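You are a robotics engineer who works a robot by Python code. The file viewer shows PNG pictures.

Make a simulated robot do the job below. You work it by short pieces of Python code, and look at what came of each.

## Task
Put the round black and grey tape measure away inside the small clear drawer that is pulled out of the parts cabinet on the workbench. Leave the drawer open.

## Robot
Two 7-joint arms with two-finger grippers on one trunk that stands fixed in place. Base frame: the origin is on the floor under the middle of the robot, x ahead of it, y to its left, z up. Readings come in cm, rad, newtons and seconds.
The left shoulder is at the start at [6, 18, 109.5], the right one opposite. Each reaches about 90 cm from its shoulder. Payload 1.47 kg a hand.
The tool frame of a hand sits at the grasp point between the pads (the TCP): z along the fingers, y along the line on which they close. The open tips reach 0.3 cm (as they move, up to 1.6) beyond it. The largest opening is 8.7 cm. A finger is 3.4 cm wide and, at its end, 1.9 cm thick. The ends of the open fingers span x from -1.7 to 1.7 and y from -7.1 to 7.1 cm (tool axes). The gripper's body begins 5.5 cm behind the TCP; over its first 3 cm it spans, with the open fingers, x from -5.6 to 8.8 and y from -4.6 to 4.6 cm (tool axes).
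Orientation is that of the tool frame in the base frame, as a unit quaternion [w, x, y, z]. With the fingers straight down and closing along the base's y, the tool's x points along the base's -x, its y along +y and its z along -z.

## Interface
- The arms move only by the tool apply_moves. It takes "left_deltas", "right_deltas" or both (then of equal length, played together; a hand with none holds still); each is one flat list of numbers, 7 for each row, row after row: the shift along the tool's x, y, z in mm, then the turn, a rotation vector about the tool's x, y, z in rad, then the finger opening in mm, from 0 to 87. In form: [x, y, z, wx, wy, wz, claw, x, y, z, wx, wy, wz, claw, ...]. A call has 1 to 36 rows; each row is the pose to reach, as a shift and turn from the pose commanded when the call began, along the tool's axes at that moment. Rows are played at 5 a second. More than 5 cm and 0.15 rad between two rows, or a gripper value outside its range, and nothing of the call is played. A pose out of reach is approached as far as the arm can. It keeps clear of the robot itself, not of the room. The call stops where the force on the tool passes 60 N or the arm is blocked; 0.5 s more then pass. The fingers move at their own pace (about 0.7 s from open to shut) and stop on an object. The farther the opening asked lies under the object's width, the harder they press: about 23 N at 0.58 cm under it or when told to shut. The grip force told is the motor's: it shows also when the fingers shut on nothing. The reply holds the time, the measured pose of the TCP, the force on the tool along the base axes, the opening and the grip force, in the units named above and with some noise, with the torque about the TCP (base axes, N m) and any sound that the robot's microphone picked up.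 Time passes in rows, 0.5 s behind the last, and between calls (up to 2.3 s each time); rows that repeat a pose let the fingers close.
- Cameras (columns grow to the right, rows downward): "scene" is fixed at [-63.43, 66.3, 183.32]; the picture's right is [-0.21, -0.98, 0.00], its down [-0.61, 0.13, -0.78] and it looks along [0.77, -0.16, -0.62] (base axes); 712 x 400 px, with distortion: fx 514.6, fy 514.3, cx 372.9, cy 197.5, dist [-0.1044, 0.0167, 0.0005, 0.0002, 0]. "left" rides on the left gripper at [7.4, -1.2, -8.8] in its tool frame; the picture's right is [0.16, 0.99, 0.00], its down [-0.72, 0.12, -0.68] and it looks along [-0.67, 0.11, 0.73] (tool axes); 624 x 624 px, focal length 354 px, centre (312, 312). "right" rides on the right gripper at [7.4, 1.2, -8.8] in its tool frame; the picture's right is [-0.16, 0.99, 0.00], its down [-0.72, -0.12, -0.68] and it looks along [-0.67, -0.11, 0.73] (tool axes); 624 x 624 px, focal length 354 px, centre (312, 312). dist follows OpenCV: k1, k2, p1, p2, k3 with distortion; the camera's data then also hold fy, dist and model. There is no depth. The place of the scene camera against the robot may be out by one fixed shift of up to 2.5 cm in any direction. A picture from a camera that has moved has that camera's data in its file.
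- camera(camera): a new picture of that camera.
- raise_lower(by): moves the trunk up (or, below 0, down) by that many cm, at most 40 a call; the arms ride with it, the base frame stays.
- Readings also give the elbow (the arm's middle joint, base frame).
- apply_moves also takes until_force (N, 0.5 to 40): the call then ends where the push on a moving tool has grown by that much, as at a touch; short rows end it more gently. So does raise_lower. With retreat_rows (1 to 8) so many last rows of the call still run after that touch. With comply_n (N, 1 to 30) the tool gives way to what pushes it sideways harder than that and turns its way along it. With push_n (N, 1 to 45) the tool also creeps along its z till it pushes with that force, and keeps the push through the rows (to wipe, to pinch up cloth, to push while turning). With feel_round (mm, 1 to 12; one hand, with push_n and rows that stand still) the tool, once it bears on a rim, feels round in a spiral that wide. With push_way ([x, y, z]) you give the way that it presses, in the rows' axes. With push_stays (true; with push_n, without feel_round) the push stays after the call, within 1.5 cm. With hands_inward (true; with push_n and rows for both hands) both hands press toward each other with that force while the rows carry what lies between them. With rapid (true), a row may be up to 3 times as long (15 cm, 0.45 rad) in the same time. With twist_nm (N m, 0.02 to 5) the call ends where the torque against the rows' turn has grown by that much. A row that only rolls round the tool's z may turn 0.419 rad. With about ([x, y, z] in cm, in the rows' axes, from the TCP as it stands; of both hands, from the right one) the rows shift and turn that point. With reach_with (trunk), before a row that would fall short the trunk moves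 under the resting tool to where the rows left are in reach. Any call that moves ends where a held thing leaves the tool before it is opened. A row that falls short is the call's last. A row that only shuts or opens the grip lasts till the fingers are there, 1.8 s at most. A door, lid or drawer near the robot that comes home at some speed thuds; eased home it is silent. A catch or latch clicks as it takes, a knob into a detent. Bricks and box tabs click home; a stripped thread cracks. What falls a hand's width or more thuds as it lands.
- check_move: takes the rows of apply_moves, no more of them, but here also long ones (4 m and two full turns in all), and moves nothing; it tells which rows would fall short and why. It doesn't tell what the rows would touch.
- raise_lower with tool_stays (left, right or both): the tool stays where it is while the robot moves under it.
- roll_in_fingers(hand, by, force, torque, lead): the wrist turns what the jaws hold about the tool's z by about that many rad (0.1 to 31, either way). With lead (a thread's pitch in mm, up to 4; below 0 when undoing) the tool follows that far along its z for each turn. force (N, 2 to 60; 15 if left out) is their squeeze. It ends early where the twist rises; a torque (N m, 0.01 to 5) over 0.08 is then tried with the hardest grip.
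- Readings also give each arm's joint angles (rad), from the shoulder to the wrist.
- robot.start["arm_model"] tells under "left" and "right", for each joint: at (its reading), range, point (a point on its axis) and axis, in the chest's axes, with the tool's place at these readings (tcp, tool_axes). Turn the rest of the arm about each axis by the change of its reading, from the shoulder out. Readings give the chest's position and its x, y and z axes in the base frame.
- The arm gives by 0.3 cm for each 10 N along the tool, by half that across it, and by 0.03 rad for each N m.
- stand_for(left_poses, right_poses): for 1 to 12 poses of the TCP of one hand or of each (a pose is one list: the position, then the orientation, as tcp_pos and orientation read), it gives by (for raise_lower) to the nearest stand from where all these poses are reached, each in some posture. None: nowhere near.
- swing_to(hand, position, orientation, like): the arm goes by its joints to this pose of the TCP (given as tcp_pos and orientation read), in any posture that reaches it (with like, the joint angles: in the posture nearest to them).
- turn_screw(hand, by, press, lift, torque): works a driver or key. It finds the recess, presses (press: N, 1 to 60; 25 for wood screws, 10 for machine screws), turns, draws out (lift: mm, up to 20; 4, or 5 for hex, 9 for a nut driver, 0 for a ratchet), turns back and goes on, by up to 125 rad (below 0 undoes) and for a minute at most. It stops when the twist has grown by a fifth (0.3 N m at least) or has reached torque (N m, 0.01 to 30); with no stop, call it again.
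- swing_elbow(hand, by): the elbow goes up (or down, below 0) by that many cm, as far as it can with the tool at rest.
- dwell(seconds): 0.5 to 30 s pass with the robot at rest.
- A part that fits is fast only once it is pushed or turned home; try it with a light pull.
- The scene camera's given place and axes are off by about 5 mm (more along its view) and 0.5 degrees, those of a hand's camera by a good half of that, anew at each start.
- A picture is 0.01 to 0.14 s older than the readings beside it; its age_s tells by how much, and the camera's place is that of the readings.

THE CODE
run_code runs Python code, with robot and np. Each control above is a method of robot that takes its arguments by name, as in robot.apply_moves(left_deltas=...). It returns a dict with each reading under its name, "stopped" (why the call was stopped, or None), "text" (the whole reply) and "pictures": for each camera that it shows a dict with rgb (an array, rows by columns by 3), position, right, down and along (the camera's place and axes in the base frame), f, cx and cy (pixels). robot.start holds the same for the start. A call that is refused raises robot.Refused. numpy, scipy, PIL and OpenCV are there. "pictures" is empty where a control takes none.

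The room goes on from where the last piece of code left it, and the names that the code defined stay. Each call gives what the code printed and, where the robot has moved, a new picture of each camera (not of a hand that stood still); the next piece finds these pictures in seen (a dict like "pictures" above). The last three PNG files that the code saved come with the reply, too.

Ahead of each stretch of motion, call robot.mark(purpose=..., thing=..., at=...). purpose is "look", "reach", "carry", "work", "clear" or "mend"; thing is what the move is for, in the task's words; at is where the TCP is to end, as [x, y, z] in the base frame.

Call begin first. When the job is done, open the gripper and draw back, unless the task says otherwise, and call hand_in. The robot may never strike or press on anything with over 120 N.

Request:
begin()

```text
The code runs in /workdir/runs/start0.
t: 0.0
left_tcp_pos: [36.69, 52.1, 108.63]
left_orientation: [0.001, 0.0, 1.0, 0.0]
left_wrist_force: [0.5, -1.3, -0.7]
left_ft_torque: [0.01, 0.03, 0.01]
left_finger_gap: 8.68
left_grip_force: 0.0
left_joint angles: [0.637, 0.089, -0.063, 1.801, -0.302, 1.042, -0.574]
left_elbow: [11.3, 34.55, 141.89]
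right_tcp_pos: [55.68, 0.45, 118.25]
right_orientation: [0.0, 0.0, 1.0, 0.0]
right_wrist_force: [1.1, -1.0, 0.4]
right_ft_torque: [0.0, -0.01, 0.0]
right_finger_gap: 8.67
right_grip_force: 0.1
right_joint angles: [-0.452, 0.6, 0.073, 1.319, -0.349, 1.412, 0.604]
right_elbow: [27.09, -17.63, 139.19]
trunk travel left (down, up): [-9.4, 13.6]
chest position: [2.9, -0.02, 109.38]
chest axes: [[1.0, 0.0, 0.0], [0.0, 1.0, 0.0], [0.0, 0.0, 1.0]]
at 0 s; pictures: scene, right, left
```

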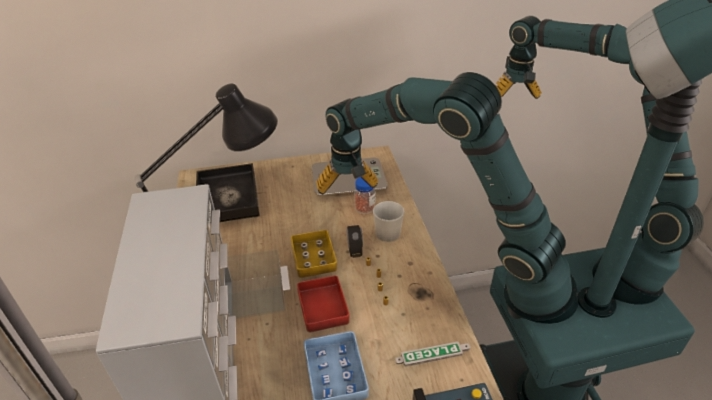

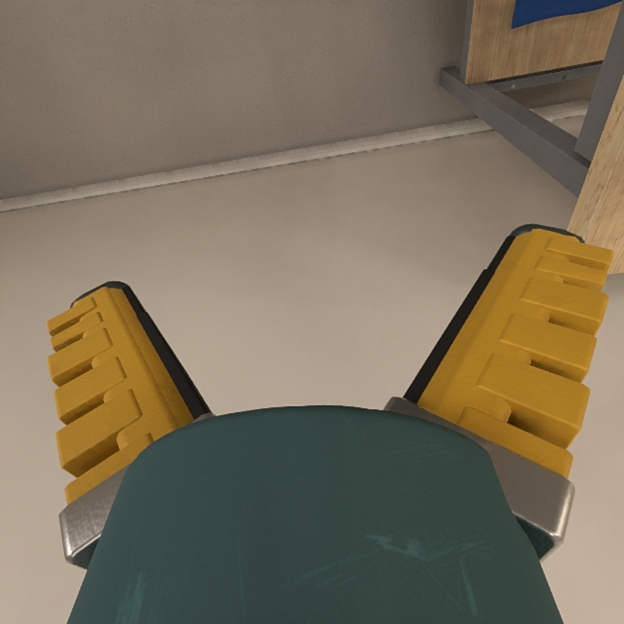

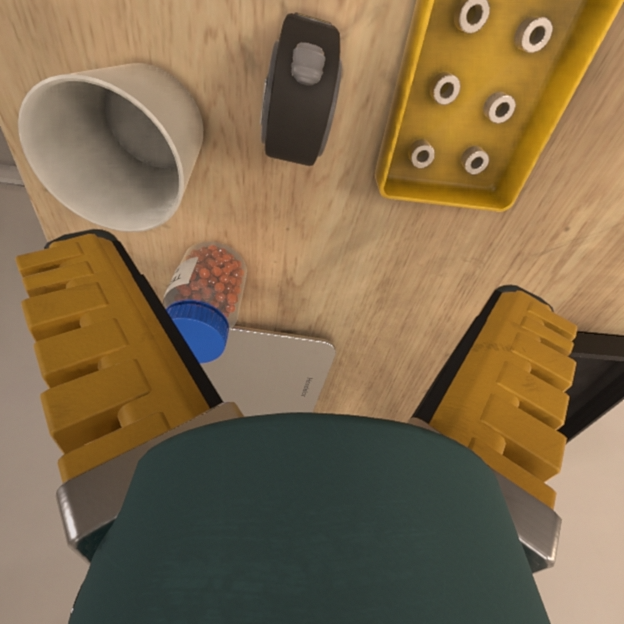

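```python
from PIL import Image
import cv2
S=robot.start
print(S.keys())
for k,p in S['pictures'].items():
    print(k,{a:b for a,b in p.items() if a!='rgb'})
im=Image.fromarray(S['pictures']['scene']['rgb'])
im.crop((180,180,400,400)).resize((1100,1100),Image.LANCZOS).save('a.png')
im.crop((320,200,400,280)).resize((960,960),Image.BICUBIC).save('b.png')
Image.fromarray(S['pictures']['left']['rgb']).crop((220,0,400,180)).resize((900,900),Image.LANCZOS).save('c.png')
print(S['arm_model'])
```

```text
dict_keys(['stopped', 'text', 't', 'left_tcp_pos', 'left_orientation', 'left_wrist_force', 'left_ft_torque', 'left_finger_gap', 'left_grip_force', 'left_joint angles', 'left_elbow', 'right_tcp_pos', 'right_orientation', 'right_wrist_force', 'right_ft_torque', 'right_finger_gap', 'right_grip_force', 'right_joint angles', 'right_elbow', 'trunk travel left (down, up)', 'chest position', 'chest axes', 'pictures', 'arm_model'])
scene {'position': array([-63.43,  66.3 , 183.32]), 'right': array([-0.2076, -0.9782,  0.    ]), 'down': array([-0.6067,  0.1288, -0.7845]), 'along': array([ 0.7674, -0.1629, -0.6202]), 'f': 514.6, 'cx': 372.9, 'cy': 197.5, 'fy': 514.3, 'dist': array([-0.1044,  0.0167,  0.0005,  0.0002,  0.    ]), 'model': 'radial', 'age_s': 0.048}
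right {'position': array([ 48.35,   1.71, 127.17]), 'right': array([ 1.582e-01,  9.874e-01, -1.000e-04]), 'down': array([ 0.7229, -0.1157,  0.6812]), 'along': array([ 0.6727, -0.1079, -0.7321]), 'f': 354.2, 'cx': 312.0, 'cy': 312.0, 'age_s': 0.023}
left {'position': array([ 29.43,  50.82, 117.66]), 'right': array([-0.1572,  0.9876, -0.0017]), 'down': array([0.7226, 0.1161, 0.6814]), 'along': array([ 0.6732,  0.1058, -0.7319]), 'f': 354.2, 'cx': 312.0, 'cy': 312.0, 'age_s': 0.041}
{'left': {'at': [0.63722, 0.08814, -0.06336, 1.80083, -0.30142, 1.04214, -0.57474], 'range': [[-2.25147, 2.25147], [-1.46608, 2.05949], [-2.56563, 2.56563], [0.03491, 2.56563], [-2.86234, 2.86234], [-2.00713, 2.00713], [-3.00197, 3.00197]], 'point': [[3.0, 12.29, -15.56], [3.0, 17.97, 0.0], [3.77, 22.24, 10.02], [8.43, 34.34, 32.27], [17.14, 41.31, 29.95], [33.71, 52.02, 18.43], [33.71, 52.02, 11.43]], 'axis': [[0.0, 0.3429, 0.9394], [-0.5949, 0.7551, -0.2756], [-0.0708, -0.3908, -0.9178], [-0.6445, 0.7202, -0.257], [-0.7252, -0.4691, 0.504], [-0.5434, 0.8395, -0.0006], [-0.0006, 0.0003, 1.0]], 'slides': [False, False, False, False, False, False, False], 'tcp': [33.72, 52.02, -0.81], 'tool_axes': [[-1.0, 0.0002, -0.0006], [0.0002, 1.0, -0.0003], [0.0006, -0.0003, -1.0]]}, 'right': {'at': [-0.45152, 0.60022, 0.074, 1.31947, -0.34907, 1.41267, 0.60476], 'range': [[-2.25147, 2.25147], [-1.46608, 2.05949], [-2.56563, 2.56563], [0.03491, 2.56563], [-2.86234, 2.86234], [-2.00713, 2.00713], [-3.00197, 3.00197]], 'point': [[3.0, -12.29, -15.56], [3.0, -17.97, 0.0], [8.55, -18.53, 9.39], [24.16, -17.62, 29.85], [34.08, -12.32, 31.64], [52.64, 0.51, 28.05], [52.64, 0.51, 21.05]], 'axis': [[0.0, 0.3429, -0.9394], [-0.4363, 0.8453, 0.3086], [0.5083, -0.0515, 0.8597], [-0.49, 0.8036, 0.3378], [0.8124, 0.5615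, -0.1574], [-0.5686, 0.8226, 0.0001], [0.0, 0.0001, -1.0]], 'slides': [False, False, False, False, False, False, False], 'tcp': [52.64, 0.51, 8.81], 'tool_axes': [[-1.0, 0.0, 0.0], [0.0, 1.0, 0.0001], [0.0, 0.0001, -1.0]]}}
at 0 s; pictures: a.png, b.png, c.png
```

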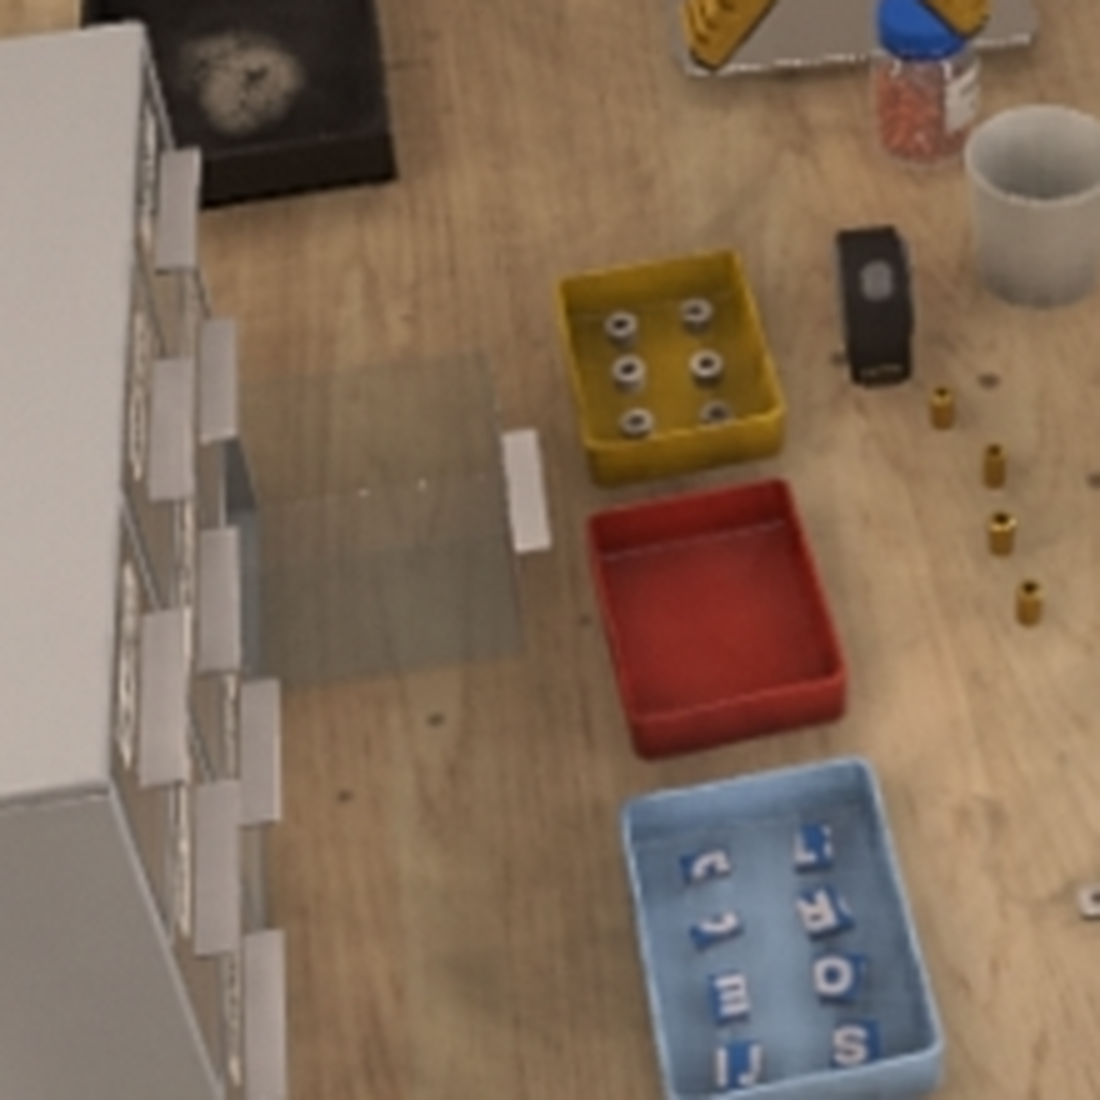

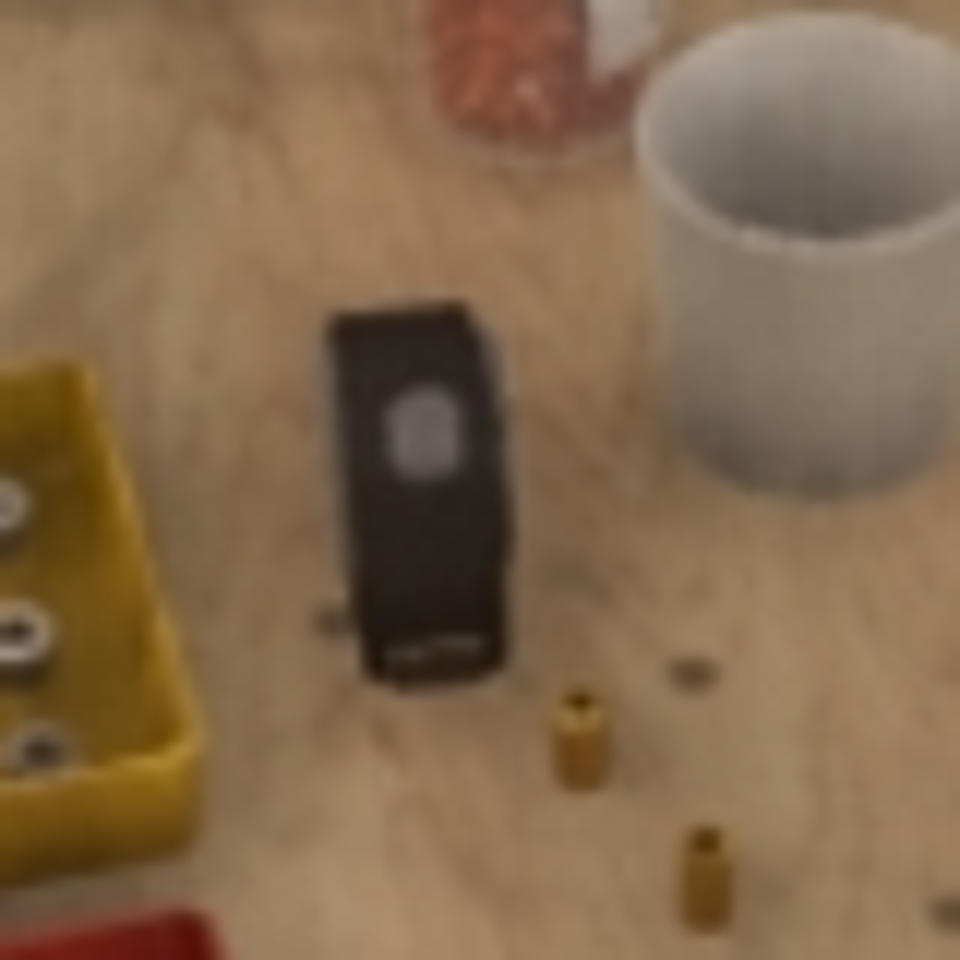

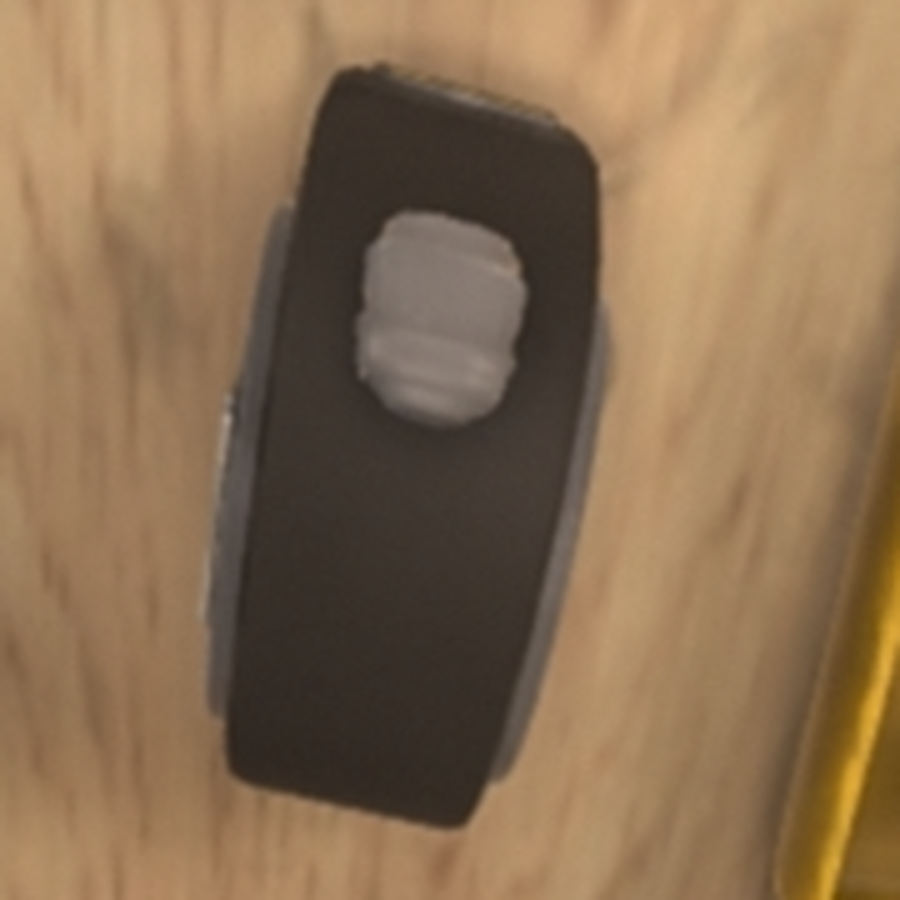

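```python
def ray(c,u,v):
    if 'dist' in c:
        K=np.array([[c['f'],0,c['cx']],[0,c.get('fy',c['f']),c['cy']],[0,0,1]])
        x,y=cv2.undistortPoints(np.array([[[u,v]]],float),K,np.array(c['dist'],float))[0,0]
    else:
        x,y=(u-c['cx'])/c['f'],(v-c['cy'])/c['f']
    d=np.array(c['along'])+x*np.array(c['right'])+y*np.array(c['down'])
    return np.array(c['position'],float),d/np.linalg.norm(d)
def tri(*obs):
    A=np.zeros((3,3));b=np.zeros(3);R=[]
    for c,u,v in obs:
        o,d=ray(c,u,v);M=np.eye(3)-np.outer(d,d);A+=M;b+=M@o;R.append((o,M))
    p=np.linalg.solve(A,b)
    return p.round(2),[ (M@(p-o)).round(2) for o,M in R]
def atz(c,u,v,z):
    o,d=ray(c,u,v);return (o+d*(z-o[2])/d[2]).round(2)
def proj(c,p):
    q=np.array(p,float)-c['position'];z=q@c['along'];x=q@c['right']/z;y=q@c['down']/z
    if 'dist' in c:
        k1,k2,p1,p2,k3=c['dist'];r=x*x+y*y;s=1+k1*r+k2*r*r+k3*r**3
        x,y=x*s+2*p1*x*y+p2*(r+2*x*x),y*s+p1*(r+2*y*y)+2*p2*x*y
    return np.array([c['cx']+c['f']*x,c['cy']+c.get('fy',c['f'])*y])
sc=S['pictures']['scene'];L0=S['pictures']['left']
def A_(u,v): return (180+u/5-0.5,180+v/5-0.5)
for a,b in [((696,312),(423,155)),((621,325),(476,161)),((705,365),(446,89)),((627,370),(501,108)),((715,413),(473,15)),((636,422),(536,35)),((876,278),(308,62)),((735,252),(381,192)),((558,280),(510,208))]:
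    print(tri((sc,*A_(*a)),(L0,*b)))
# average several scene frames for less grain
fr=[robot.camera(camera='scene')['pictures']['scene']['rgb'].astype(float) for i in range(10)]
avg=np.mean(fr,0)
c=avg[235:345,205:315]
c=(c-c.min())/(c.max()-c.min())
Image.fromarray((np.clip((c-0.2)*1.6,0,1)*255).astype('uint8')).resize((1100,1100),Image.BICUBIC).save('a.png')
Image.fromarray(avg.astype('uint8')).resize((1780,1000),Image.BICUBIC).save('b.png')
```

```text
(array([37.33, 60.13, 89.69]), [array([0.24, 0.45, 0.23]), array([-0.24, -0.45, -0.23])])
(array([36.96, 64.13, 89.98]), [array([0.29, 0.43, 0.3 ]), array([-0.29, -0.43, -0.3 ])])
(array([33.04, 60.13, 89.76]), [array([0.18, 0.39, 0.16]), array([-0.18, -0.39, -0.16])])
(array([33.39, 64.18, 90.02]), [array([0.25, 0.42, 0.25]), array([-0.25, -0.42, -0.25])])
(array([29.18, 60.1 , 90.01]), [array([0.16, 0.38, 0.13]), array([-0.16, -0.38, -0.13])])
(array([29.38, 64.16, 90.17]), [array([0.24, 0.44, 0.22]), array([-0.24, -0.44, -0.22])])
(array([32.57, 50.87, 94.3 ]), [array([0.04, 0.19, 0.01]), array([-0.04, -0.19, -0.01])])
(array([40.16, 57.53, 90.96]), [array([0.22, 0.41, 0.2 ]), array([-0.22, -0.41, -0.2 ])])
(array([39.02, 67.1 , 92.17]), [array([0.42, 0.45, 0.46]), array([-0.42, -0.45, -0.46])])
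at 0 s; pictures: a.png, b.png
```

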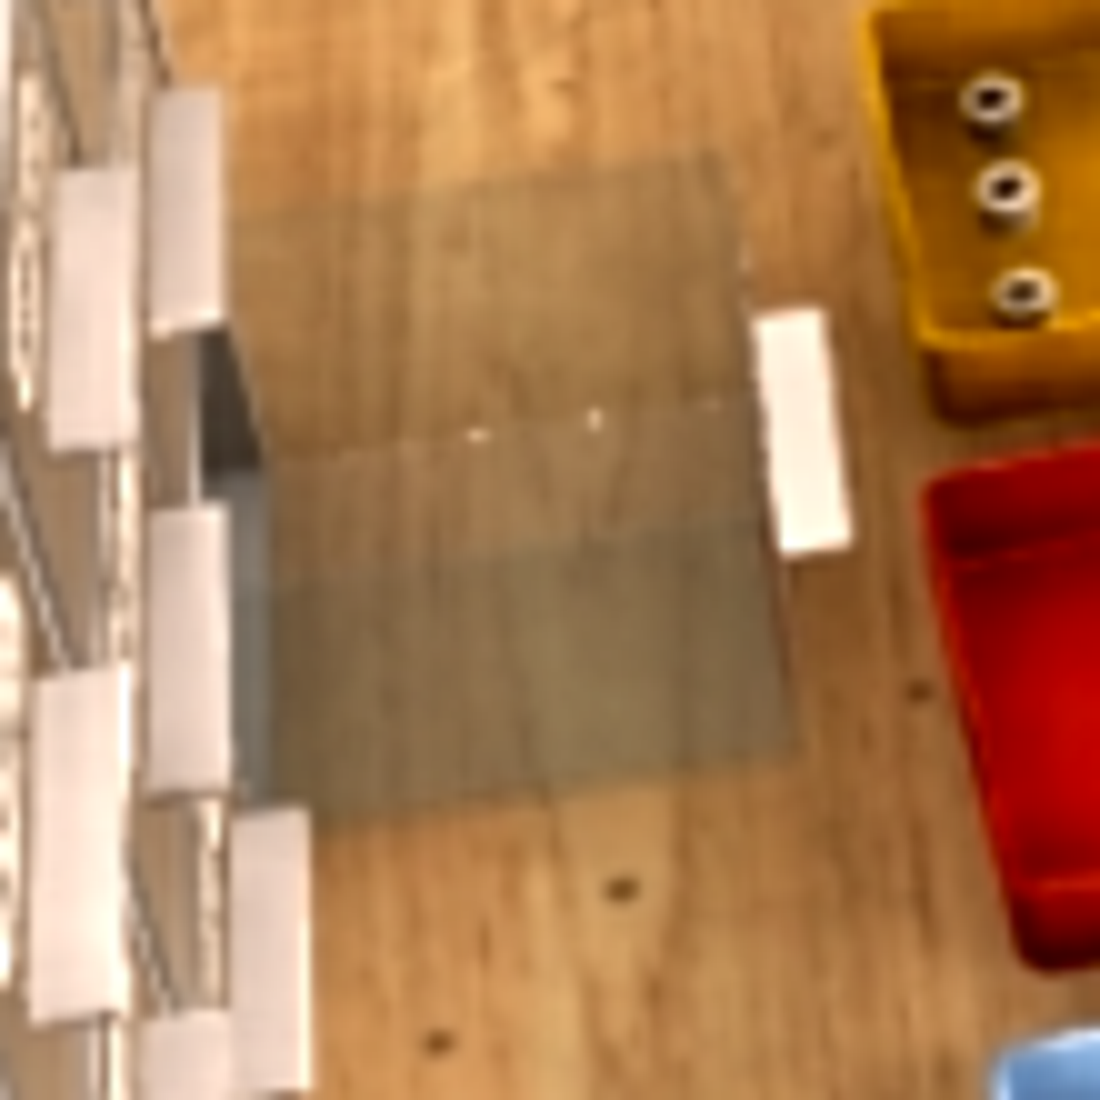

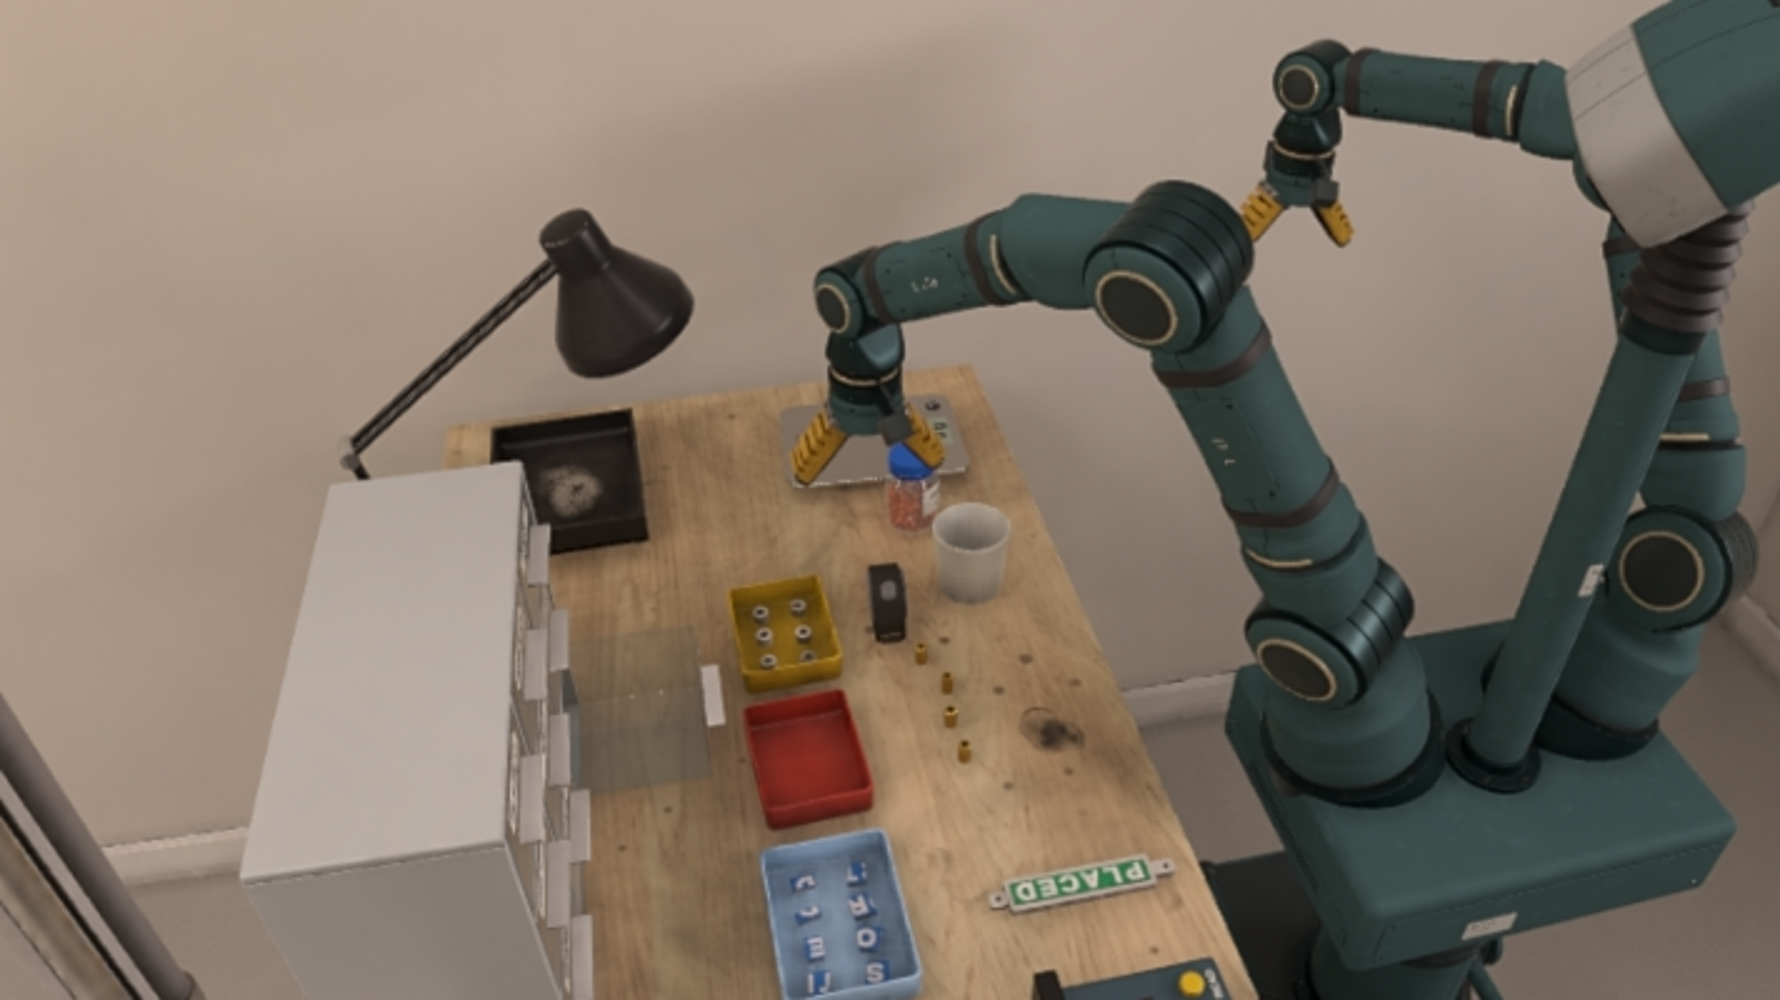

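```python
for p in [(36.69,52.1+5.7,108.4),(36.69,52.1-5.7,108.4),(55.68,.45+5.7,118),(55.68,.45-5.7,118),(29.43,50.82,117.66),(48.35,1.71,127.17)]:
    print(p,proj(sc,p).round(1))
I=Image.fromarray(avg.astype('uint8'))
I.crop((300,130,400,210)).resize((1000,800),Image.BICUBIC).save('a.png')
I.crop((470,40,570,120)).resize((1000,800),Image.BICUBIC).save('b.png')
def B_(u,v): return (205+u/10-0.5,235+v/10-0.5)
for z in (88.5,89.5,90.5):
    print(z,[atz(sc,*B_(*q),z) for q in [(795,750),(765,515),(310,828),(275,578)]])
for z in (94,95,96,97,98,99,100):
    print(z,[atz(sc,*B_(*q),z) for q in [(755,398),(722,150),(265,462),(232,213),(755,318),(852,545)]])
for z in (115,118,121,124):
    print(z,[atz(sc,u/2.5-.5,v/2.5-.5,z) for u,v in [(330,486), (521,462), (503,845), (243,879)]])
```

```text
(36.69, 57.800000000000004, 108.4) [321.5 184.9]
(36.69, 46.4, 108.4) [367.5 179.1]
(55.68, 6.15, 118) [495.5  94.2]
(55.68, -5.25, 118) [532.8  90.8]
(29.43, 50.82, 117.66) [354.3 166.9]
(48.35, 1.71, 127.17) [527.3  73.7]
88.5 [array([16.79, 70.58, 88.5 ]), array([24.32, 70.72, 88.5 ]), array([16.69, 81.86, 88.5 ]), array([24.63, 82.64, 88.5 ])]
89.5 [array([15.95, 70.53, 89.5 ]), array([23.4 , 70.67, 89.5 ]), array([15.84, 81.7 , 89.5 ]), array([23.71, 82.46, 89.5 ])]
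90.5 [array([15.1 , 70.49, 90.5 ]), array([22.47, 70.62, 90.5 ]), array([15.  , 81.53, 90.5 ]), array([22.78, 82.29, 90.5 ])]
94 [array([22.99, 70.42, 94.  ]), array([31.62, 70.63, 94.  ]), array([23.22, 81.91, 94.  ]), array([31.82, 82.73, 94.  ]), array([25.62, 70.23, 94.  ]), array([17.91, 68.56, 94.  ])]
95 [array([22.02, 70.37, 95.  ]), array([30.56, 70.58, 95.  ]), array([22.25, 81.74, 95.  ]), array([30.76, 82.54, 95.  ]), array([24.63, 70.19, 95.  ]), array([17.  , 68.54, 95.  ])]
96 [array([21.05, 70.33, 96.  ]), array([29.49, 70.53, 96.  ]), array([21.28, 81.56, 96.  ]), array([29.69, 82.36, 96.  ]), array([23.63, 70.14, 96.  ]), array([16.09, 68.51, 96.  ])]
97 [array([20.08, 70.28, 97.  ]), array([28.43, 70.48, 97.  ]), array([20.31, 81.39, 97.  ]), array([28.63, 82.17, 97.  ]), array([22.63, 70.1 , 97.  ]), array([15.17, 68.49, 97.  ])]
98 [array([19.12, 70.24, 98.  ]), array([27.36, 70.44, 98.  ]), array([19.34, 81.21, 98.  ]), array([27.56, 81.99, 98.  ]), array([21.63, 70.06, 98.  ]), array([14.26, 68.46, 98.  ])]
99 [array([18.15, 70.19, 99.  ]), array([26.3 , 70.39, 99.  ]), array([18.37, 81.04, 99.  ]), array([26.49, 81.81, 99.  ]), array([20.64, 70.01, 99.  ]), array([13.35, 68.43, 99.  ])]
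100 [array([ 17.18,  70.14, 100.  ]), array([ 25.24,  70.34, 100.  ]), array([ 17.4 ,  80.86, 100.  ]), array([ 25.43,  81.62, 100.  ]), array([ 19.64,  69.97, 100.  ]), array([ 12.44,  68.41, 100.  ])]
115 [array([ 33.47, 100.33, 115.  ]), array([ 33.44,  83.49, 115.  ]), array([ -8.81,  83.15, 115.  ]), array([ -8.49,  99.83, 115.  ])]
118 [array([ 29.22,  98.84, 118.  ]), array([ 29.19,  82.73, 118.  ]), array([-11.21,  82.41, 118.  ]), array([-10.9 ,  98.36, 118.  ])]
121 [array([ 24.96,  97.34, 121.  ]), array([ 24.94,  81.98, 121.  ]), array([-13.61,  81.67, 121.  ]), array([-13.31,  96.88, 121.  ])]
124 [array([ 20.71,  95.85, 124.  ]), array([ 20.68,  81.23, 124.  ]), array([-16.01,  80.93, 124.  ]), array([-15.72,  95.41, 124.  ])]
at 0 s; pictures: a.png, b.png
```

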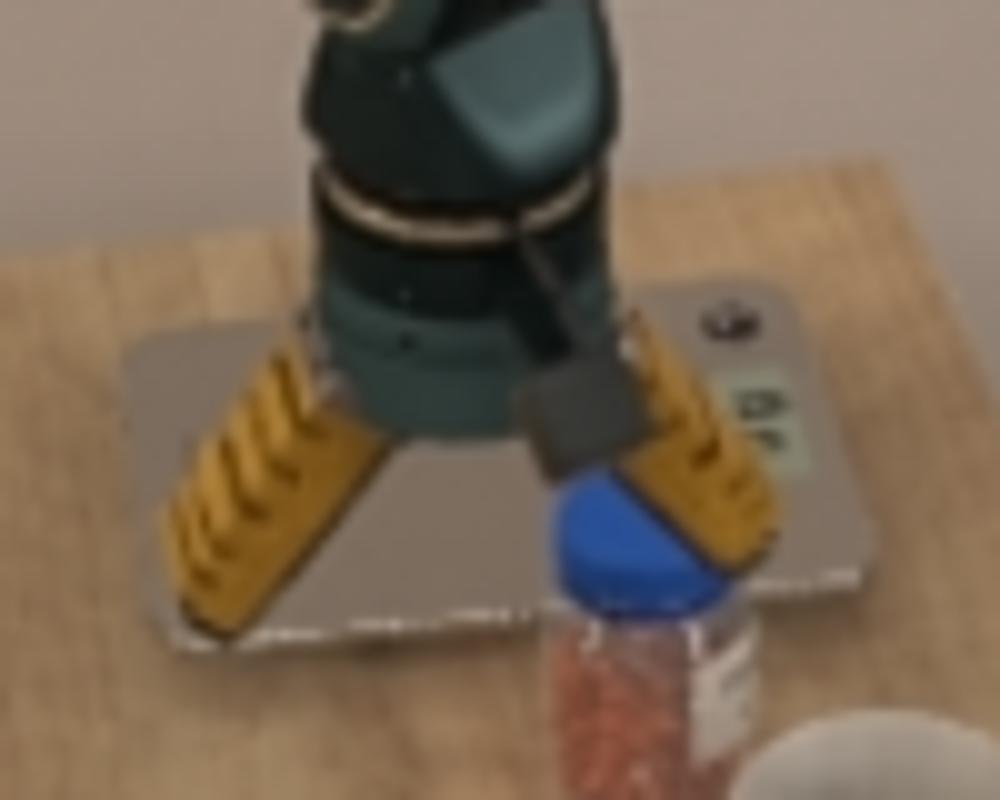

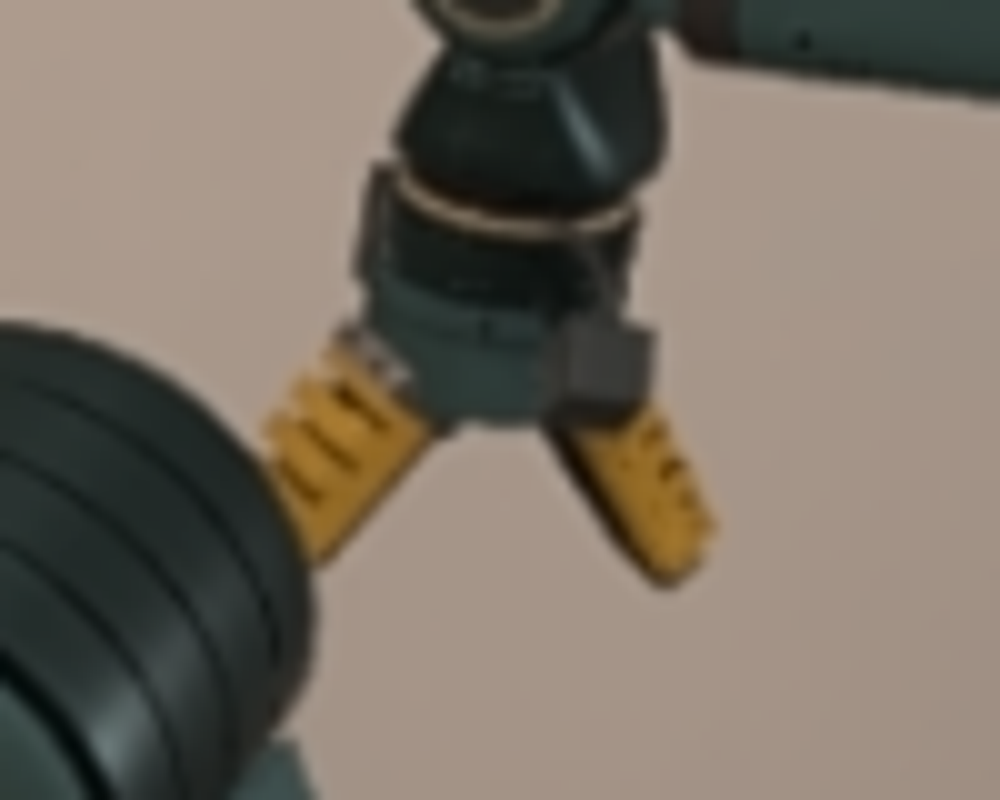

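```python
from scipy.spatial.transform import Rotation as Rot, Slerp
sc2=dict(sc);sc2['position']=sc['position']+np.array([0.7,0.6,0.7])
for a,b in [((696,312),(423,155)),((621,325),(476,161)),((705,365),(446,89)),((627,370),(501,108)),((715,413),(473,15)),((636,422),(536,35)),((876,278),(308,62))]:
    print(tri((sc2,*A_(*a)),(L0,*b)))
def C_(u,v): return (220+u/5-.5,v/5-.5)
for z in (92,93):
    print(z,[atz(L0,*C_(*q),z) for q in [(280,205),(208,705),(608,310),(505,780),(335,70),(585,135),(232,775),(465,828)]])
# cup rim
def D_(u,v): return (u/2.5-.5,v/2.5-.5)
for z in (96,97,98,99,100):
    a=np.array([atz(L0,*q,z) for q in [(20,125),(60,74),(130,95),(175,150),(183,195),(135,231),(60,205)]])
    b=np.array([atz(sc2,*D_(*q),z) for q in [(933,527),(970,504),(1010,525),(972,551)]])
    out=[]
    for P in (a,b):
        s=np.linalg.lstsq(np.c_[2*P[:,:2],np.ones(len(P))],(P[:,:2]**2).sum(1),rcond=None)[0]
        out.append((s[:2].round(1),np.sqrt(s[2]+s[0]**2+s[1]**2).round(2)))
    print(z,out)
for z in (88.5,89.5,90): print('tape foot',atz(sc2,320+435/12-.5,200+688/12-.5,z),'cup foot',atz(sc2,320+825/12-.5,200+495/12-.5,z))
R0=Rot.from_quat([0,1,0,0])
def ori(yaw,lean): # yaw about base z, lean toward the camera side
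    return Rot.from_euler('z',yaw,degrees=True)*Rot.from_euler('y',-lean,degrees=True)*R0
def q(R): x=R.as_quat();return [x[3],x[0],x[1],x[2]]
print(ori(0,12).as_matrix().round(2),ori(90,12).as_matrix().round(2))
print(robot.stand_for(left_poses=[[33.5,51,93.5]+q(ori(0,12)),[22.5,75.5,95]+q(ori(90,12)),[22.5,75.5,106]+q(ori(90,12))]))
```

```text
(array([37.37, 60.33, 90.57]), [array([0.01, 0.02, 0.01]), array([-0.01, -0.02, -0.01])])
(array([37.12, 64.34, 90.65]), [array([0.02, 0.03, 0.02]), array([-0.02, -0.03, -0.02])])
(array([33.15, 60.32, 90.66]), [array([-0.02, -0.05, -0.02]), array([0.02, 0.05, 0.02])])
(array([33.57, 64.36, 90.73]), [array([-0., -0., -0.]), array([0., 0., 0.])])
(array([29.37, 60.28, 90.89]), [array([-0.03, -0.06, -0.02]), array([0.03, 0.06, 0.02])])
(array([29.61, 64.34, 90.89]), [array([0.  , 0.01, 0.  ]), array([-0.  , -0.01, -0.  ])])
(array([32.46, 51.23, 95.67]), [array([-0.03, -0.18, -0.01]), array([0.03, 0.18, 0.01])])
92 [array([32.2 , 49.08, 92.  ]), array([37.79, 48.59, 92.  ]), array([32.58, 53.04, 92.  ]), array([38.13, 52.76, 92.  ]), array([30.91, 49.58, 92.  ]), array([31.03, 52.43, 92.  ]), array([38.66, 48.98, 92.  ]), array([38.87, 52.31, 92.  ])]
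93 [array([32.09, 49.15, 93.  ]), array([37.47, 48.68, 93.  ]), array([32.46, 52.95, 93.  ]), array([37.79, 52.69, 93.  ]), array([30.86, 49.63, 93.  ]), array([30.97, 52.37, 93.  ]), array([38.3 , 49.05, 93.  ]), array([38.5 , 52.26, 93.  ])]
96 [(array([39.4, 39.7]), np.float64(4.59)), (array([39.9, 40.9]), np.float64(4.03))]
97 [(array([38.9, 40.2]), np.float64(4.38)), (array([38.8, 41.2]), np.float64(3.99))]
98 [(array([38.5, 40.7]), np.float64(4.17)), (array([37.6, 41.5]), np.float64(3.94))]
99 [(array([38. , 41.3]), np.float64(3.96)), (array([36.4, 41.8]), np.float64(3.9))]
100 [(array([37.5, 41.8]), np.float64(3.74)), (array([35.3, 42.1]), np.float64(3.85))]
tape foot [31.91 51.4  88.5 ] cup foot [36.12 41.67 88.5 ]
tape foot [30.91 51.56 89.5 ] cup foot [35.09 41.93 89.5 ]
tape foot [30.42 51.64 90.  ] cup foot [34.57 42.07 90.  ]
[[-0.98  0.    0.21]
 [ 0.    1.    0.  ]
 [-0.21  0.   -0.98]] [[-0.   -1.    0.  ]
 [-0.98  0.    0.21]
 [-0.21  0.   -0.98]]
{'stopped': None, 'text': 'by: 10.0', 'by': 10.0, 'pictures': {}}
at 0 s; pictures: scene
```

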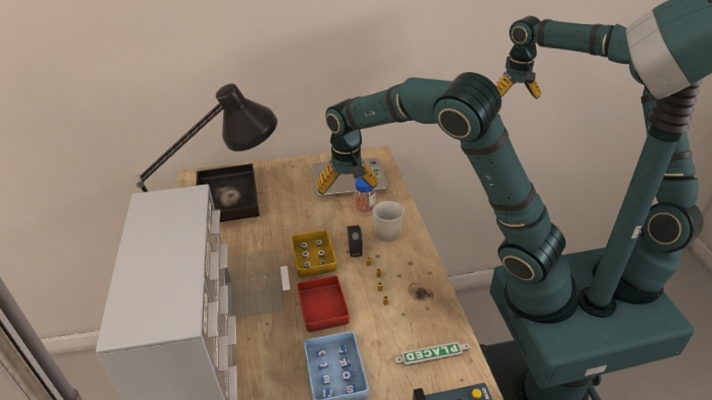

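```python
def Rq(qq): return Rot.from_quat([qq[1],qq[2],qq[3],qq[0]])
cur=[np.array(S['left_tcp_pos']),Rq(S['left_orientation'])]
def rows(poses,base=None):
    p0,Ra=base or cur;out=[]
    for p,R,g in poses:
        out+=list(Ra.inv().apply(np.array(p,float)-p0)*10)+list((Ra.inv()*R).as_rotvec())+[g]
    return [float(x) for x in out]
for lean in (0,10,15):
    P=[([34,50.9,101],ori(-4,lean),60),([34.8,50.9,94],ori(-4,lean),60),([34,51,104],ori(-4,lean),60),([23,75.5,107],ori(90,lean),60),([23,75.5,95],ori(90,lean),60)]
    print(lean,robot.check_move(left_deltas=rows(P))['text'])
    print([robot.stand_for(left_poses=[list(p)+q(R)])['by'] for p,R,g in P])
```

```text
0 every row is in reach
[0.0, 0.0, 0.0, 10.0, 0.0]
10 every row is in reach
[0.0, 0.0, 0.0, 10.0, 0.0]
15 every row is in reach
[0.0, 0.0, 0.0, 10.0, 0.0]
at 0 s; pictures: scene
```

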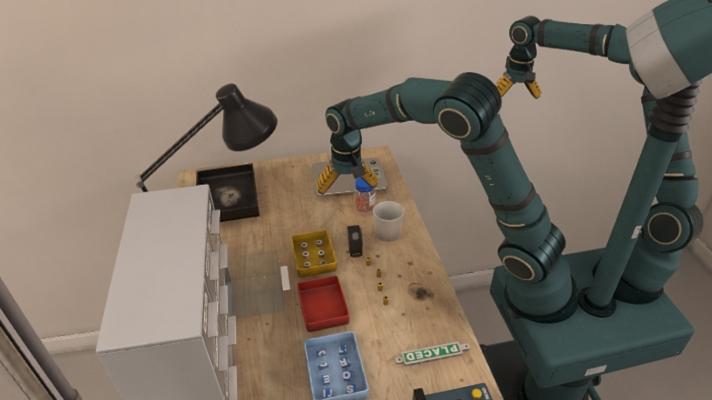

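```python
LEAN=12
grip=[87.]
def path(way,n,ease=True):
    # way: list of (p,R,g); smooth path from the current commanded pose
    from scipy.interpolate import PchipInterpolator as PI
    W=[(cur[0],cur[1],grip[0])]+[(np.array(p,float),R,g) for p,R,g in way]
    s=[0]
    for a,b in zip(W,W[1:]): s.append(s[-1]+max(np.linalg.norm(b[0]-a[0]),(a[1].inv()*b[1]).magnitude()*25,1e-3))
    s=np.array(s)/s[-1];t=np.arange(1,n+1)/n
    if ease: t=0.35*t+0.65*(3*t*t-2*t**3)
    t=np.clip(t,0,1)
    P=PI(s,np.array([w[0] for w in W]))(t);Rr=Slerp(s,Rot.concatenate([w[1] for w in W]))(t);G=np.interp(t,s,[w[2] for w in W])
    return [(P[i],Rr[i],G[i]) for i in range(n)]
def go(poses,**k):
    r=robot.apply_moves(left_deltas=rows(poses),**k)
    if r['stopped']: cur[0]=np.array(r['left_tcp_pos']);cur[1]=Rq(r['left_orientation'])
    else: cur[0]=np.array(poses[-1][0],float);cur[1]=poses[-1][1]
    grip[0]=poses[-1][2]
    print('\n'.join(l for l in r['text'].split('\n') if not l.startswith('right')));return r
robot.mark(purpose='reach',thing='round black and grey tape measure',at=[34.8,50.85,94.3])
r=go(path([([33.4,50.95,100.8],ori(-4,LEAN),62)],6))
```

```text
t: 1.7
left_tcp_pos: [33.36, 50.87, 100.96]
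left_orientation: [0.104, 0.034, 0.994, -0.002]
left_wrist_force: [0.4, 1.1, -0.1]
left_ft_torque: [-0.02, 0.02, 0.0]
left_finger_gap: 6.34
left_grip_force: 3.3
left_joint angles: [0.75, 0.061, -0.122, 2.084, -0.079, 0.607, -0.922]
left_elbow: [10.08, 34.54, 141.9]
left joints allow a turn about the tool's z of: [2.094, -4.014]
trunk travel left (down, up): [-9.4, 13.6]
chest position: [2.89, -0.02, 109.38]
chest axes: [[1.0, 0.0, 0.0001], [0.0, 1.0, 0.0], [-0.0001, 0.0, 1.0]]
at 2 s; pictures: scene, left
```

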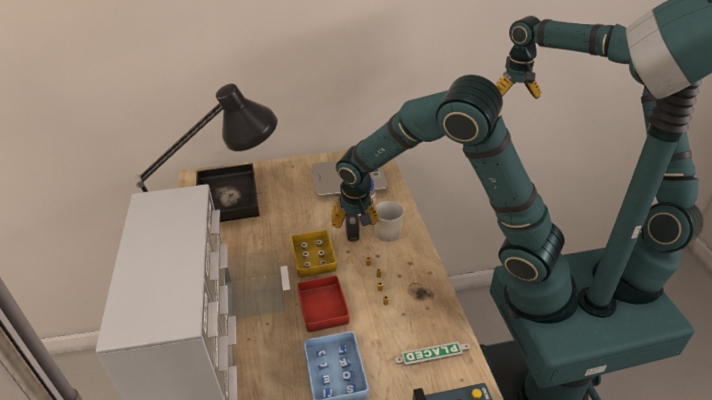

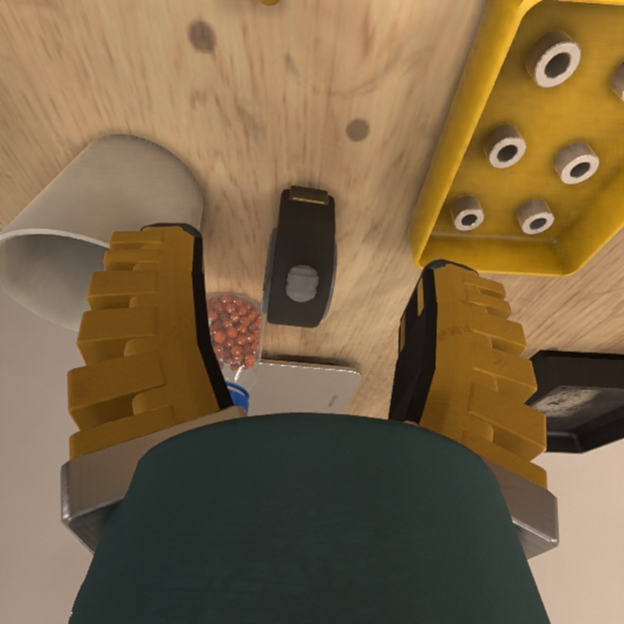

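```python
L1=seen['left']
for a,b in [((423,155),(468,217)),((476,161),(538,221)),((446,89),(508,152)),((501,108),(579,168)),((473,15),(557,64)),((308,62),(302,284)),((313,18),(309,198))]:
    print(tri((L0,*a),(L1,*b)))
for z in (92,93,94):
    print(z,[atz(L1,*p,z) for p in [(274,230),(263,305),(336,238),(328,312)]])
def over(c,pts,box,s,fn):
    im=np.array(Image.fromarray(c['rgb']).crop(box).resize(((box[2]-box[0])*s,(box[3]-box[1])*s),Image.BICUBIC))
    for p in pts:
        u,v=proj(c,p);cv2.circle(im,(int((u+.5-box[0])*s),int((v+.5-box[1])*s)),2,(0,255,0),-1)
    Image.fromarray(im).save(fn)
def tape(c,r,w,yaw):
    Rz=Rot.from_euler('z',yaw,degrees=True)
    return [np.array(c)+Rz.apply([r*np.cos(a),s*w/2,r*np.sin(a)]) for a in np.linspace(0,6.28,50) for s in(-1,1)]
T=tape([34.9,50.85,92.8],3.5,3.3,-3)
over(L1,T,(220,170,400,350),5,'a.png');over(L0,T,(220,0,400,180),5,'b.png');over(sc2,T,(330,215,380,265),16,'c.png')
```

```text
(array([37.24, 60.13, 91.09]), [array([ 0.01, -0.03, -0.01]), array([-0.01,  0.03,  0.01])])
(array([36.95, 64.08, 91.29]), [array([-0.02,  0.02,  0.01]), array([ 0.02, -0.02, -0.01])])
(array([32.99, 60.01, 91.48]), [array([-0.02,  0.03,  0.01]), array([ 0.02, -0.03, -0.01])])
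(array([33.47, 64.03, 91.39]), [array([-0.,  0.,  0.]), array([ 0., -0., -0.])])
(array([29.33, 60.09, 91.31]), [array([-0.02,  0.02,  0.01]), array([ 0.02, -0.02, -0.01])])
(array([ 31.57,  50.73, 101.93]), [array([ 0.  , -0.26, -0.  ]), array([-0.  ,  0.26,  0.  ])])
(array([30.44, 50.74, 99.77]), [array([ 0.  , -0.25, -0.  ]), array([-0.  ,  0.25,  0.  ])])
92 [array([38.71, 48.78, 92.  ]), array([46.31, 47.91, 92.  ]), array([38.92, 52.5 , 92.  ]), array([46.59, 52.95, 92.  ])]
93 [array([37.81, 48.87, 93.  ]), array([44.93, 48.06, 93.  ]), array([38.01, 52.36, 93.  ]), array([45.2 , 52.78, 93.  ])]
94 [array([36.91, 48.97, 94.  ]), array([43.56, 48.21, 94.  ]), array([37.1 , 52.22, 94.  ]), array([43.81, 52.62, 94.  ])]
at 2 s; pictures: a.png, b.png, c.png
```

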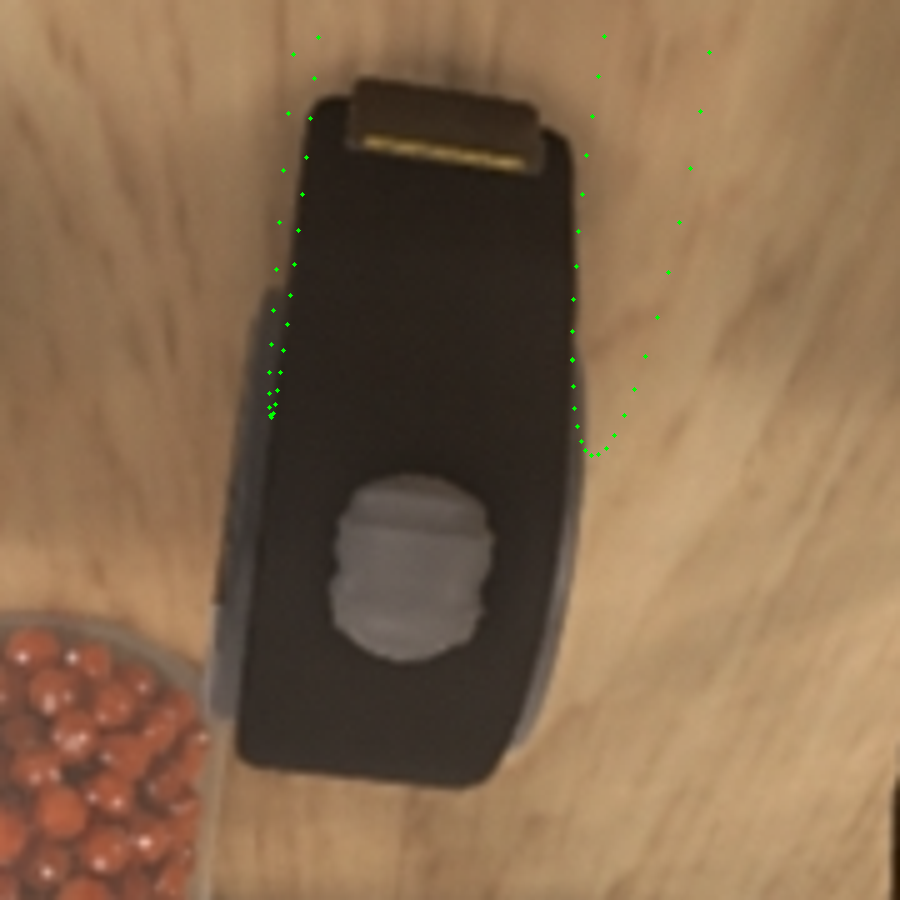

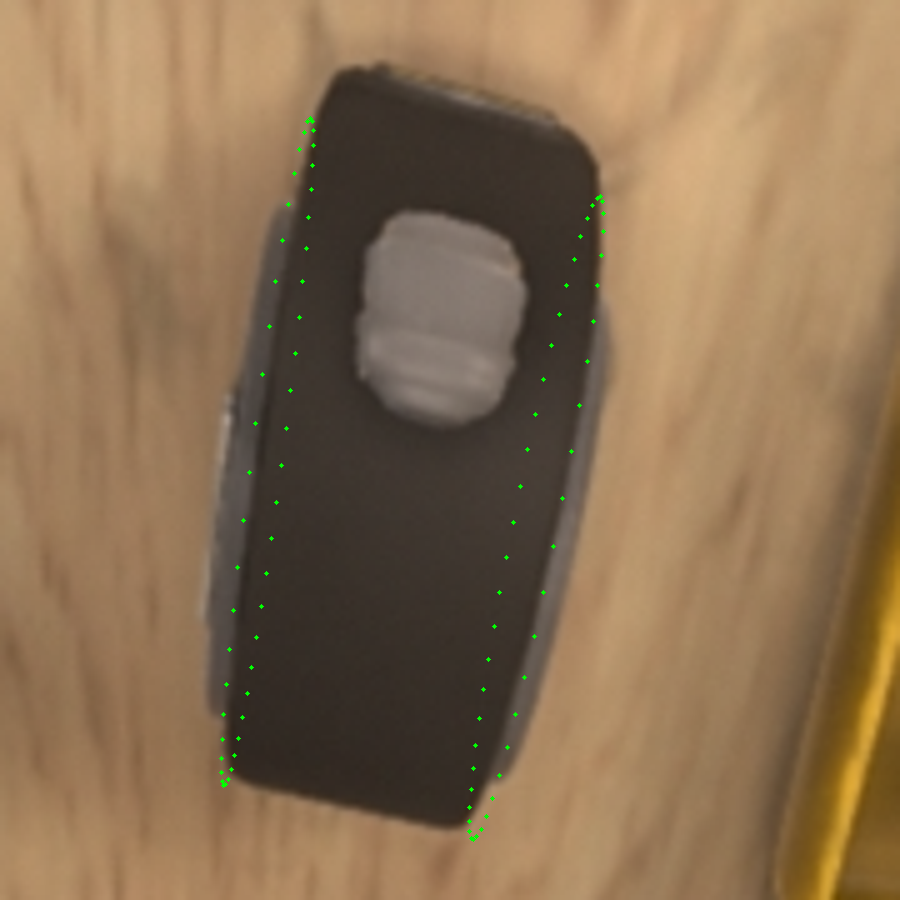

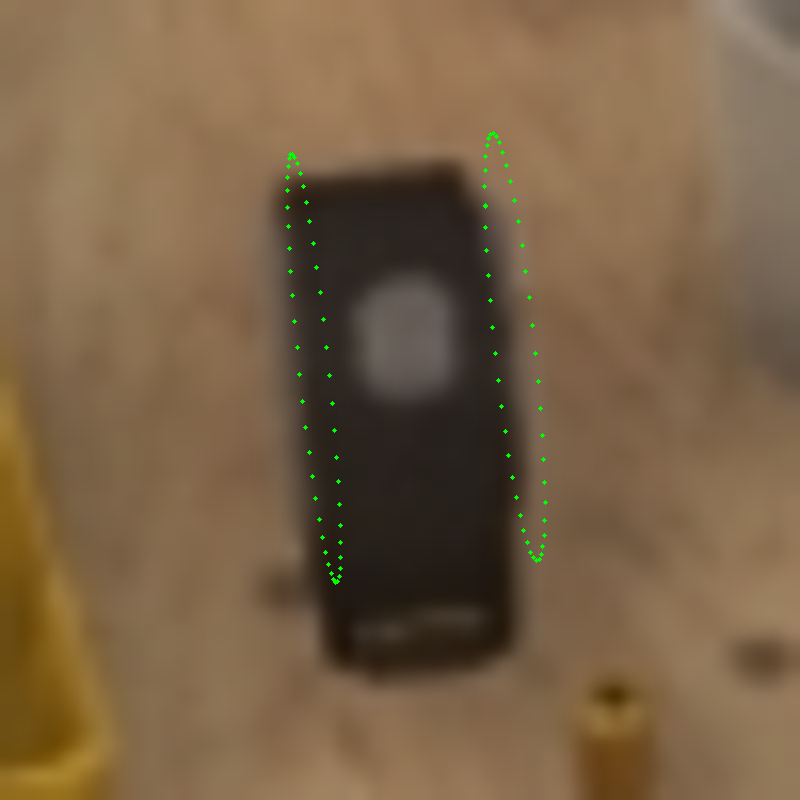

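```python
L2=robot.camera(camera='left')['pictures']['left']
fr=[robot.camera(camera='scene')['pictures']['scene']['rgb'].astype(float) for i in range(5)]
sc3=dict(sc2);sc3['rgb']=np.mean(fr,0).astype('uint8')
def E_(u,v): return (220+u/5-.5,170+v/5-.5)
for z in (90,90.5,91,91.5): print('hook',z,atz(L1,*E_(445,152),z),atz(L0,*C_(468,93),z), 'foot',atz(L1,*E_(360,78),z),atz(L1,*E_(538,103),z))
for z in (95,95.5,96,96.5): print('button',z,atz(L1,*E_(412,570),z),atz(L0,*C_(442,310),z))
T=tape([40.9,50.6,93.3],3.3,3.2,-3)
over(L2,T,(180,150,420,390),4,'a.png');over(sc3,T,(320,185,410,275),10,'c.png')
print('spots',tri((L1,357,130),(sc2,*A_(838,358))),tri((L1,201,36),(sc2,*A_(988,380))))
```

```text
hook 90 [37.88 50.69 90.  ] [30.99 51.09 90.  ] foot [36.96 49.62 90.  ] [37.08 51.73 90.  ]
hook 90.5 [37.51 50.68 90.5 ] [30.96 51.08 90.5 ] foot [36.61 49.64 90.5 ] [36.72 51.69 90.5 ]
hook 91 [37.13 50.67 91.  ] [30.93 51.08 91.  ] foot [36.26 49.66 91.  ] [36.37 51.65 91.  ]
hook 91.5 [36.75 50.66 91.5 ] [30.9  51.07 91.5 ] foot [35.91 49.68 91.5 ] [36.01 51.61 91.5 ]
button 95 [39.82 50.64 95.  ] [32.49 51.05 95.  ]
button 95.5 [39.23 50.63 95.5 ] [32.42 51.04 95.5 ]
button 96 [38.63 50.61 96.  ] [32.36 51.04 96.  ]
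button 96.5 [38.03 50.6  96.5 ] [32.29 51.03 96.5 ]
spots (array([34.17, 53.14, 88.67]), [array([0.08, 0.14, 0.06]), array([-0.08, -0.14, -0.06])]) (array([30.2 , 45.77, 89.65]), [array([-0.02,  0.3 , -0.08]), array([ 0.02, -0.3 ,  0.08])])
at 2 s; pictures: a.png, c.png
```

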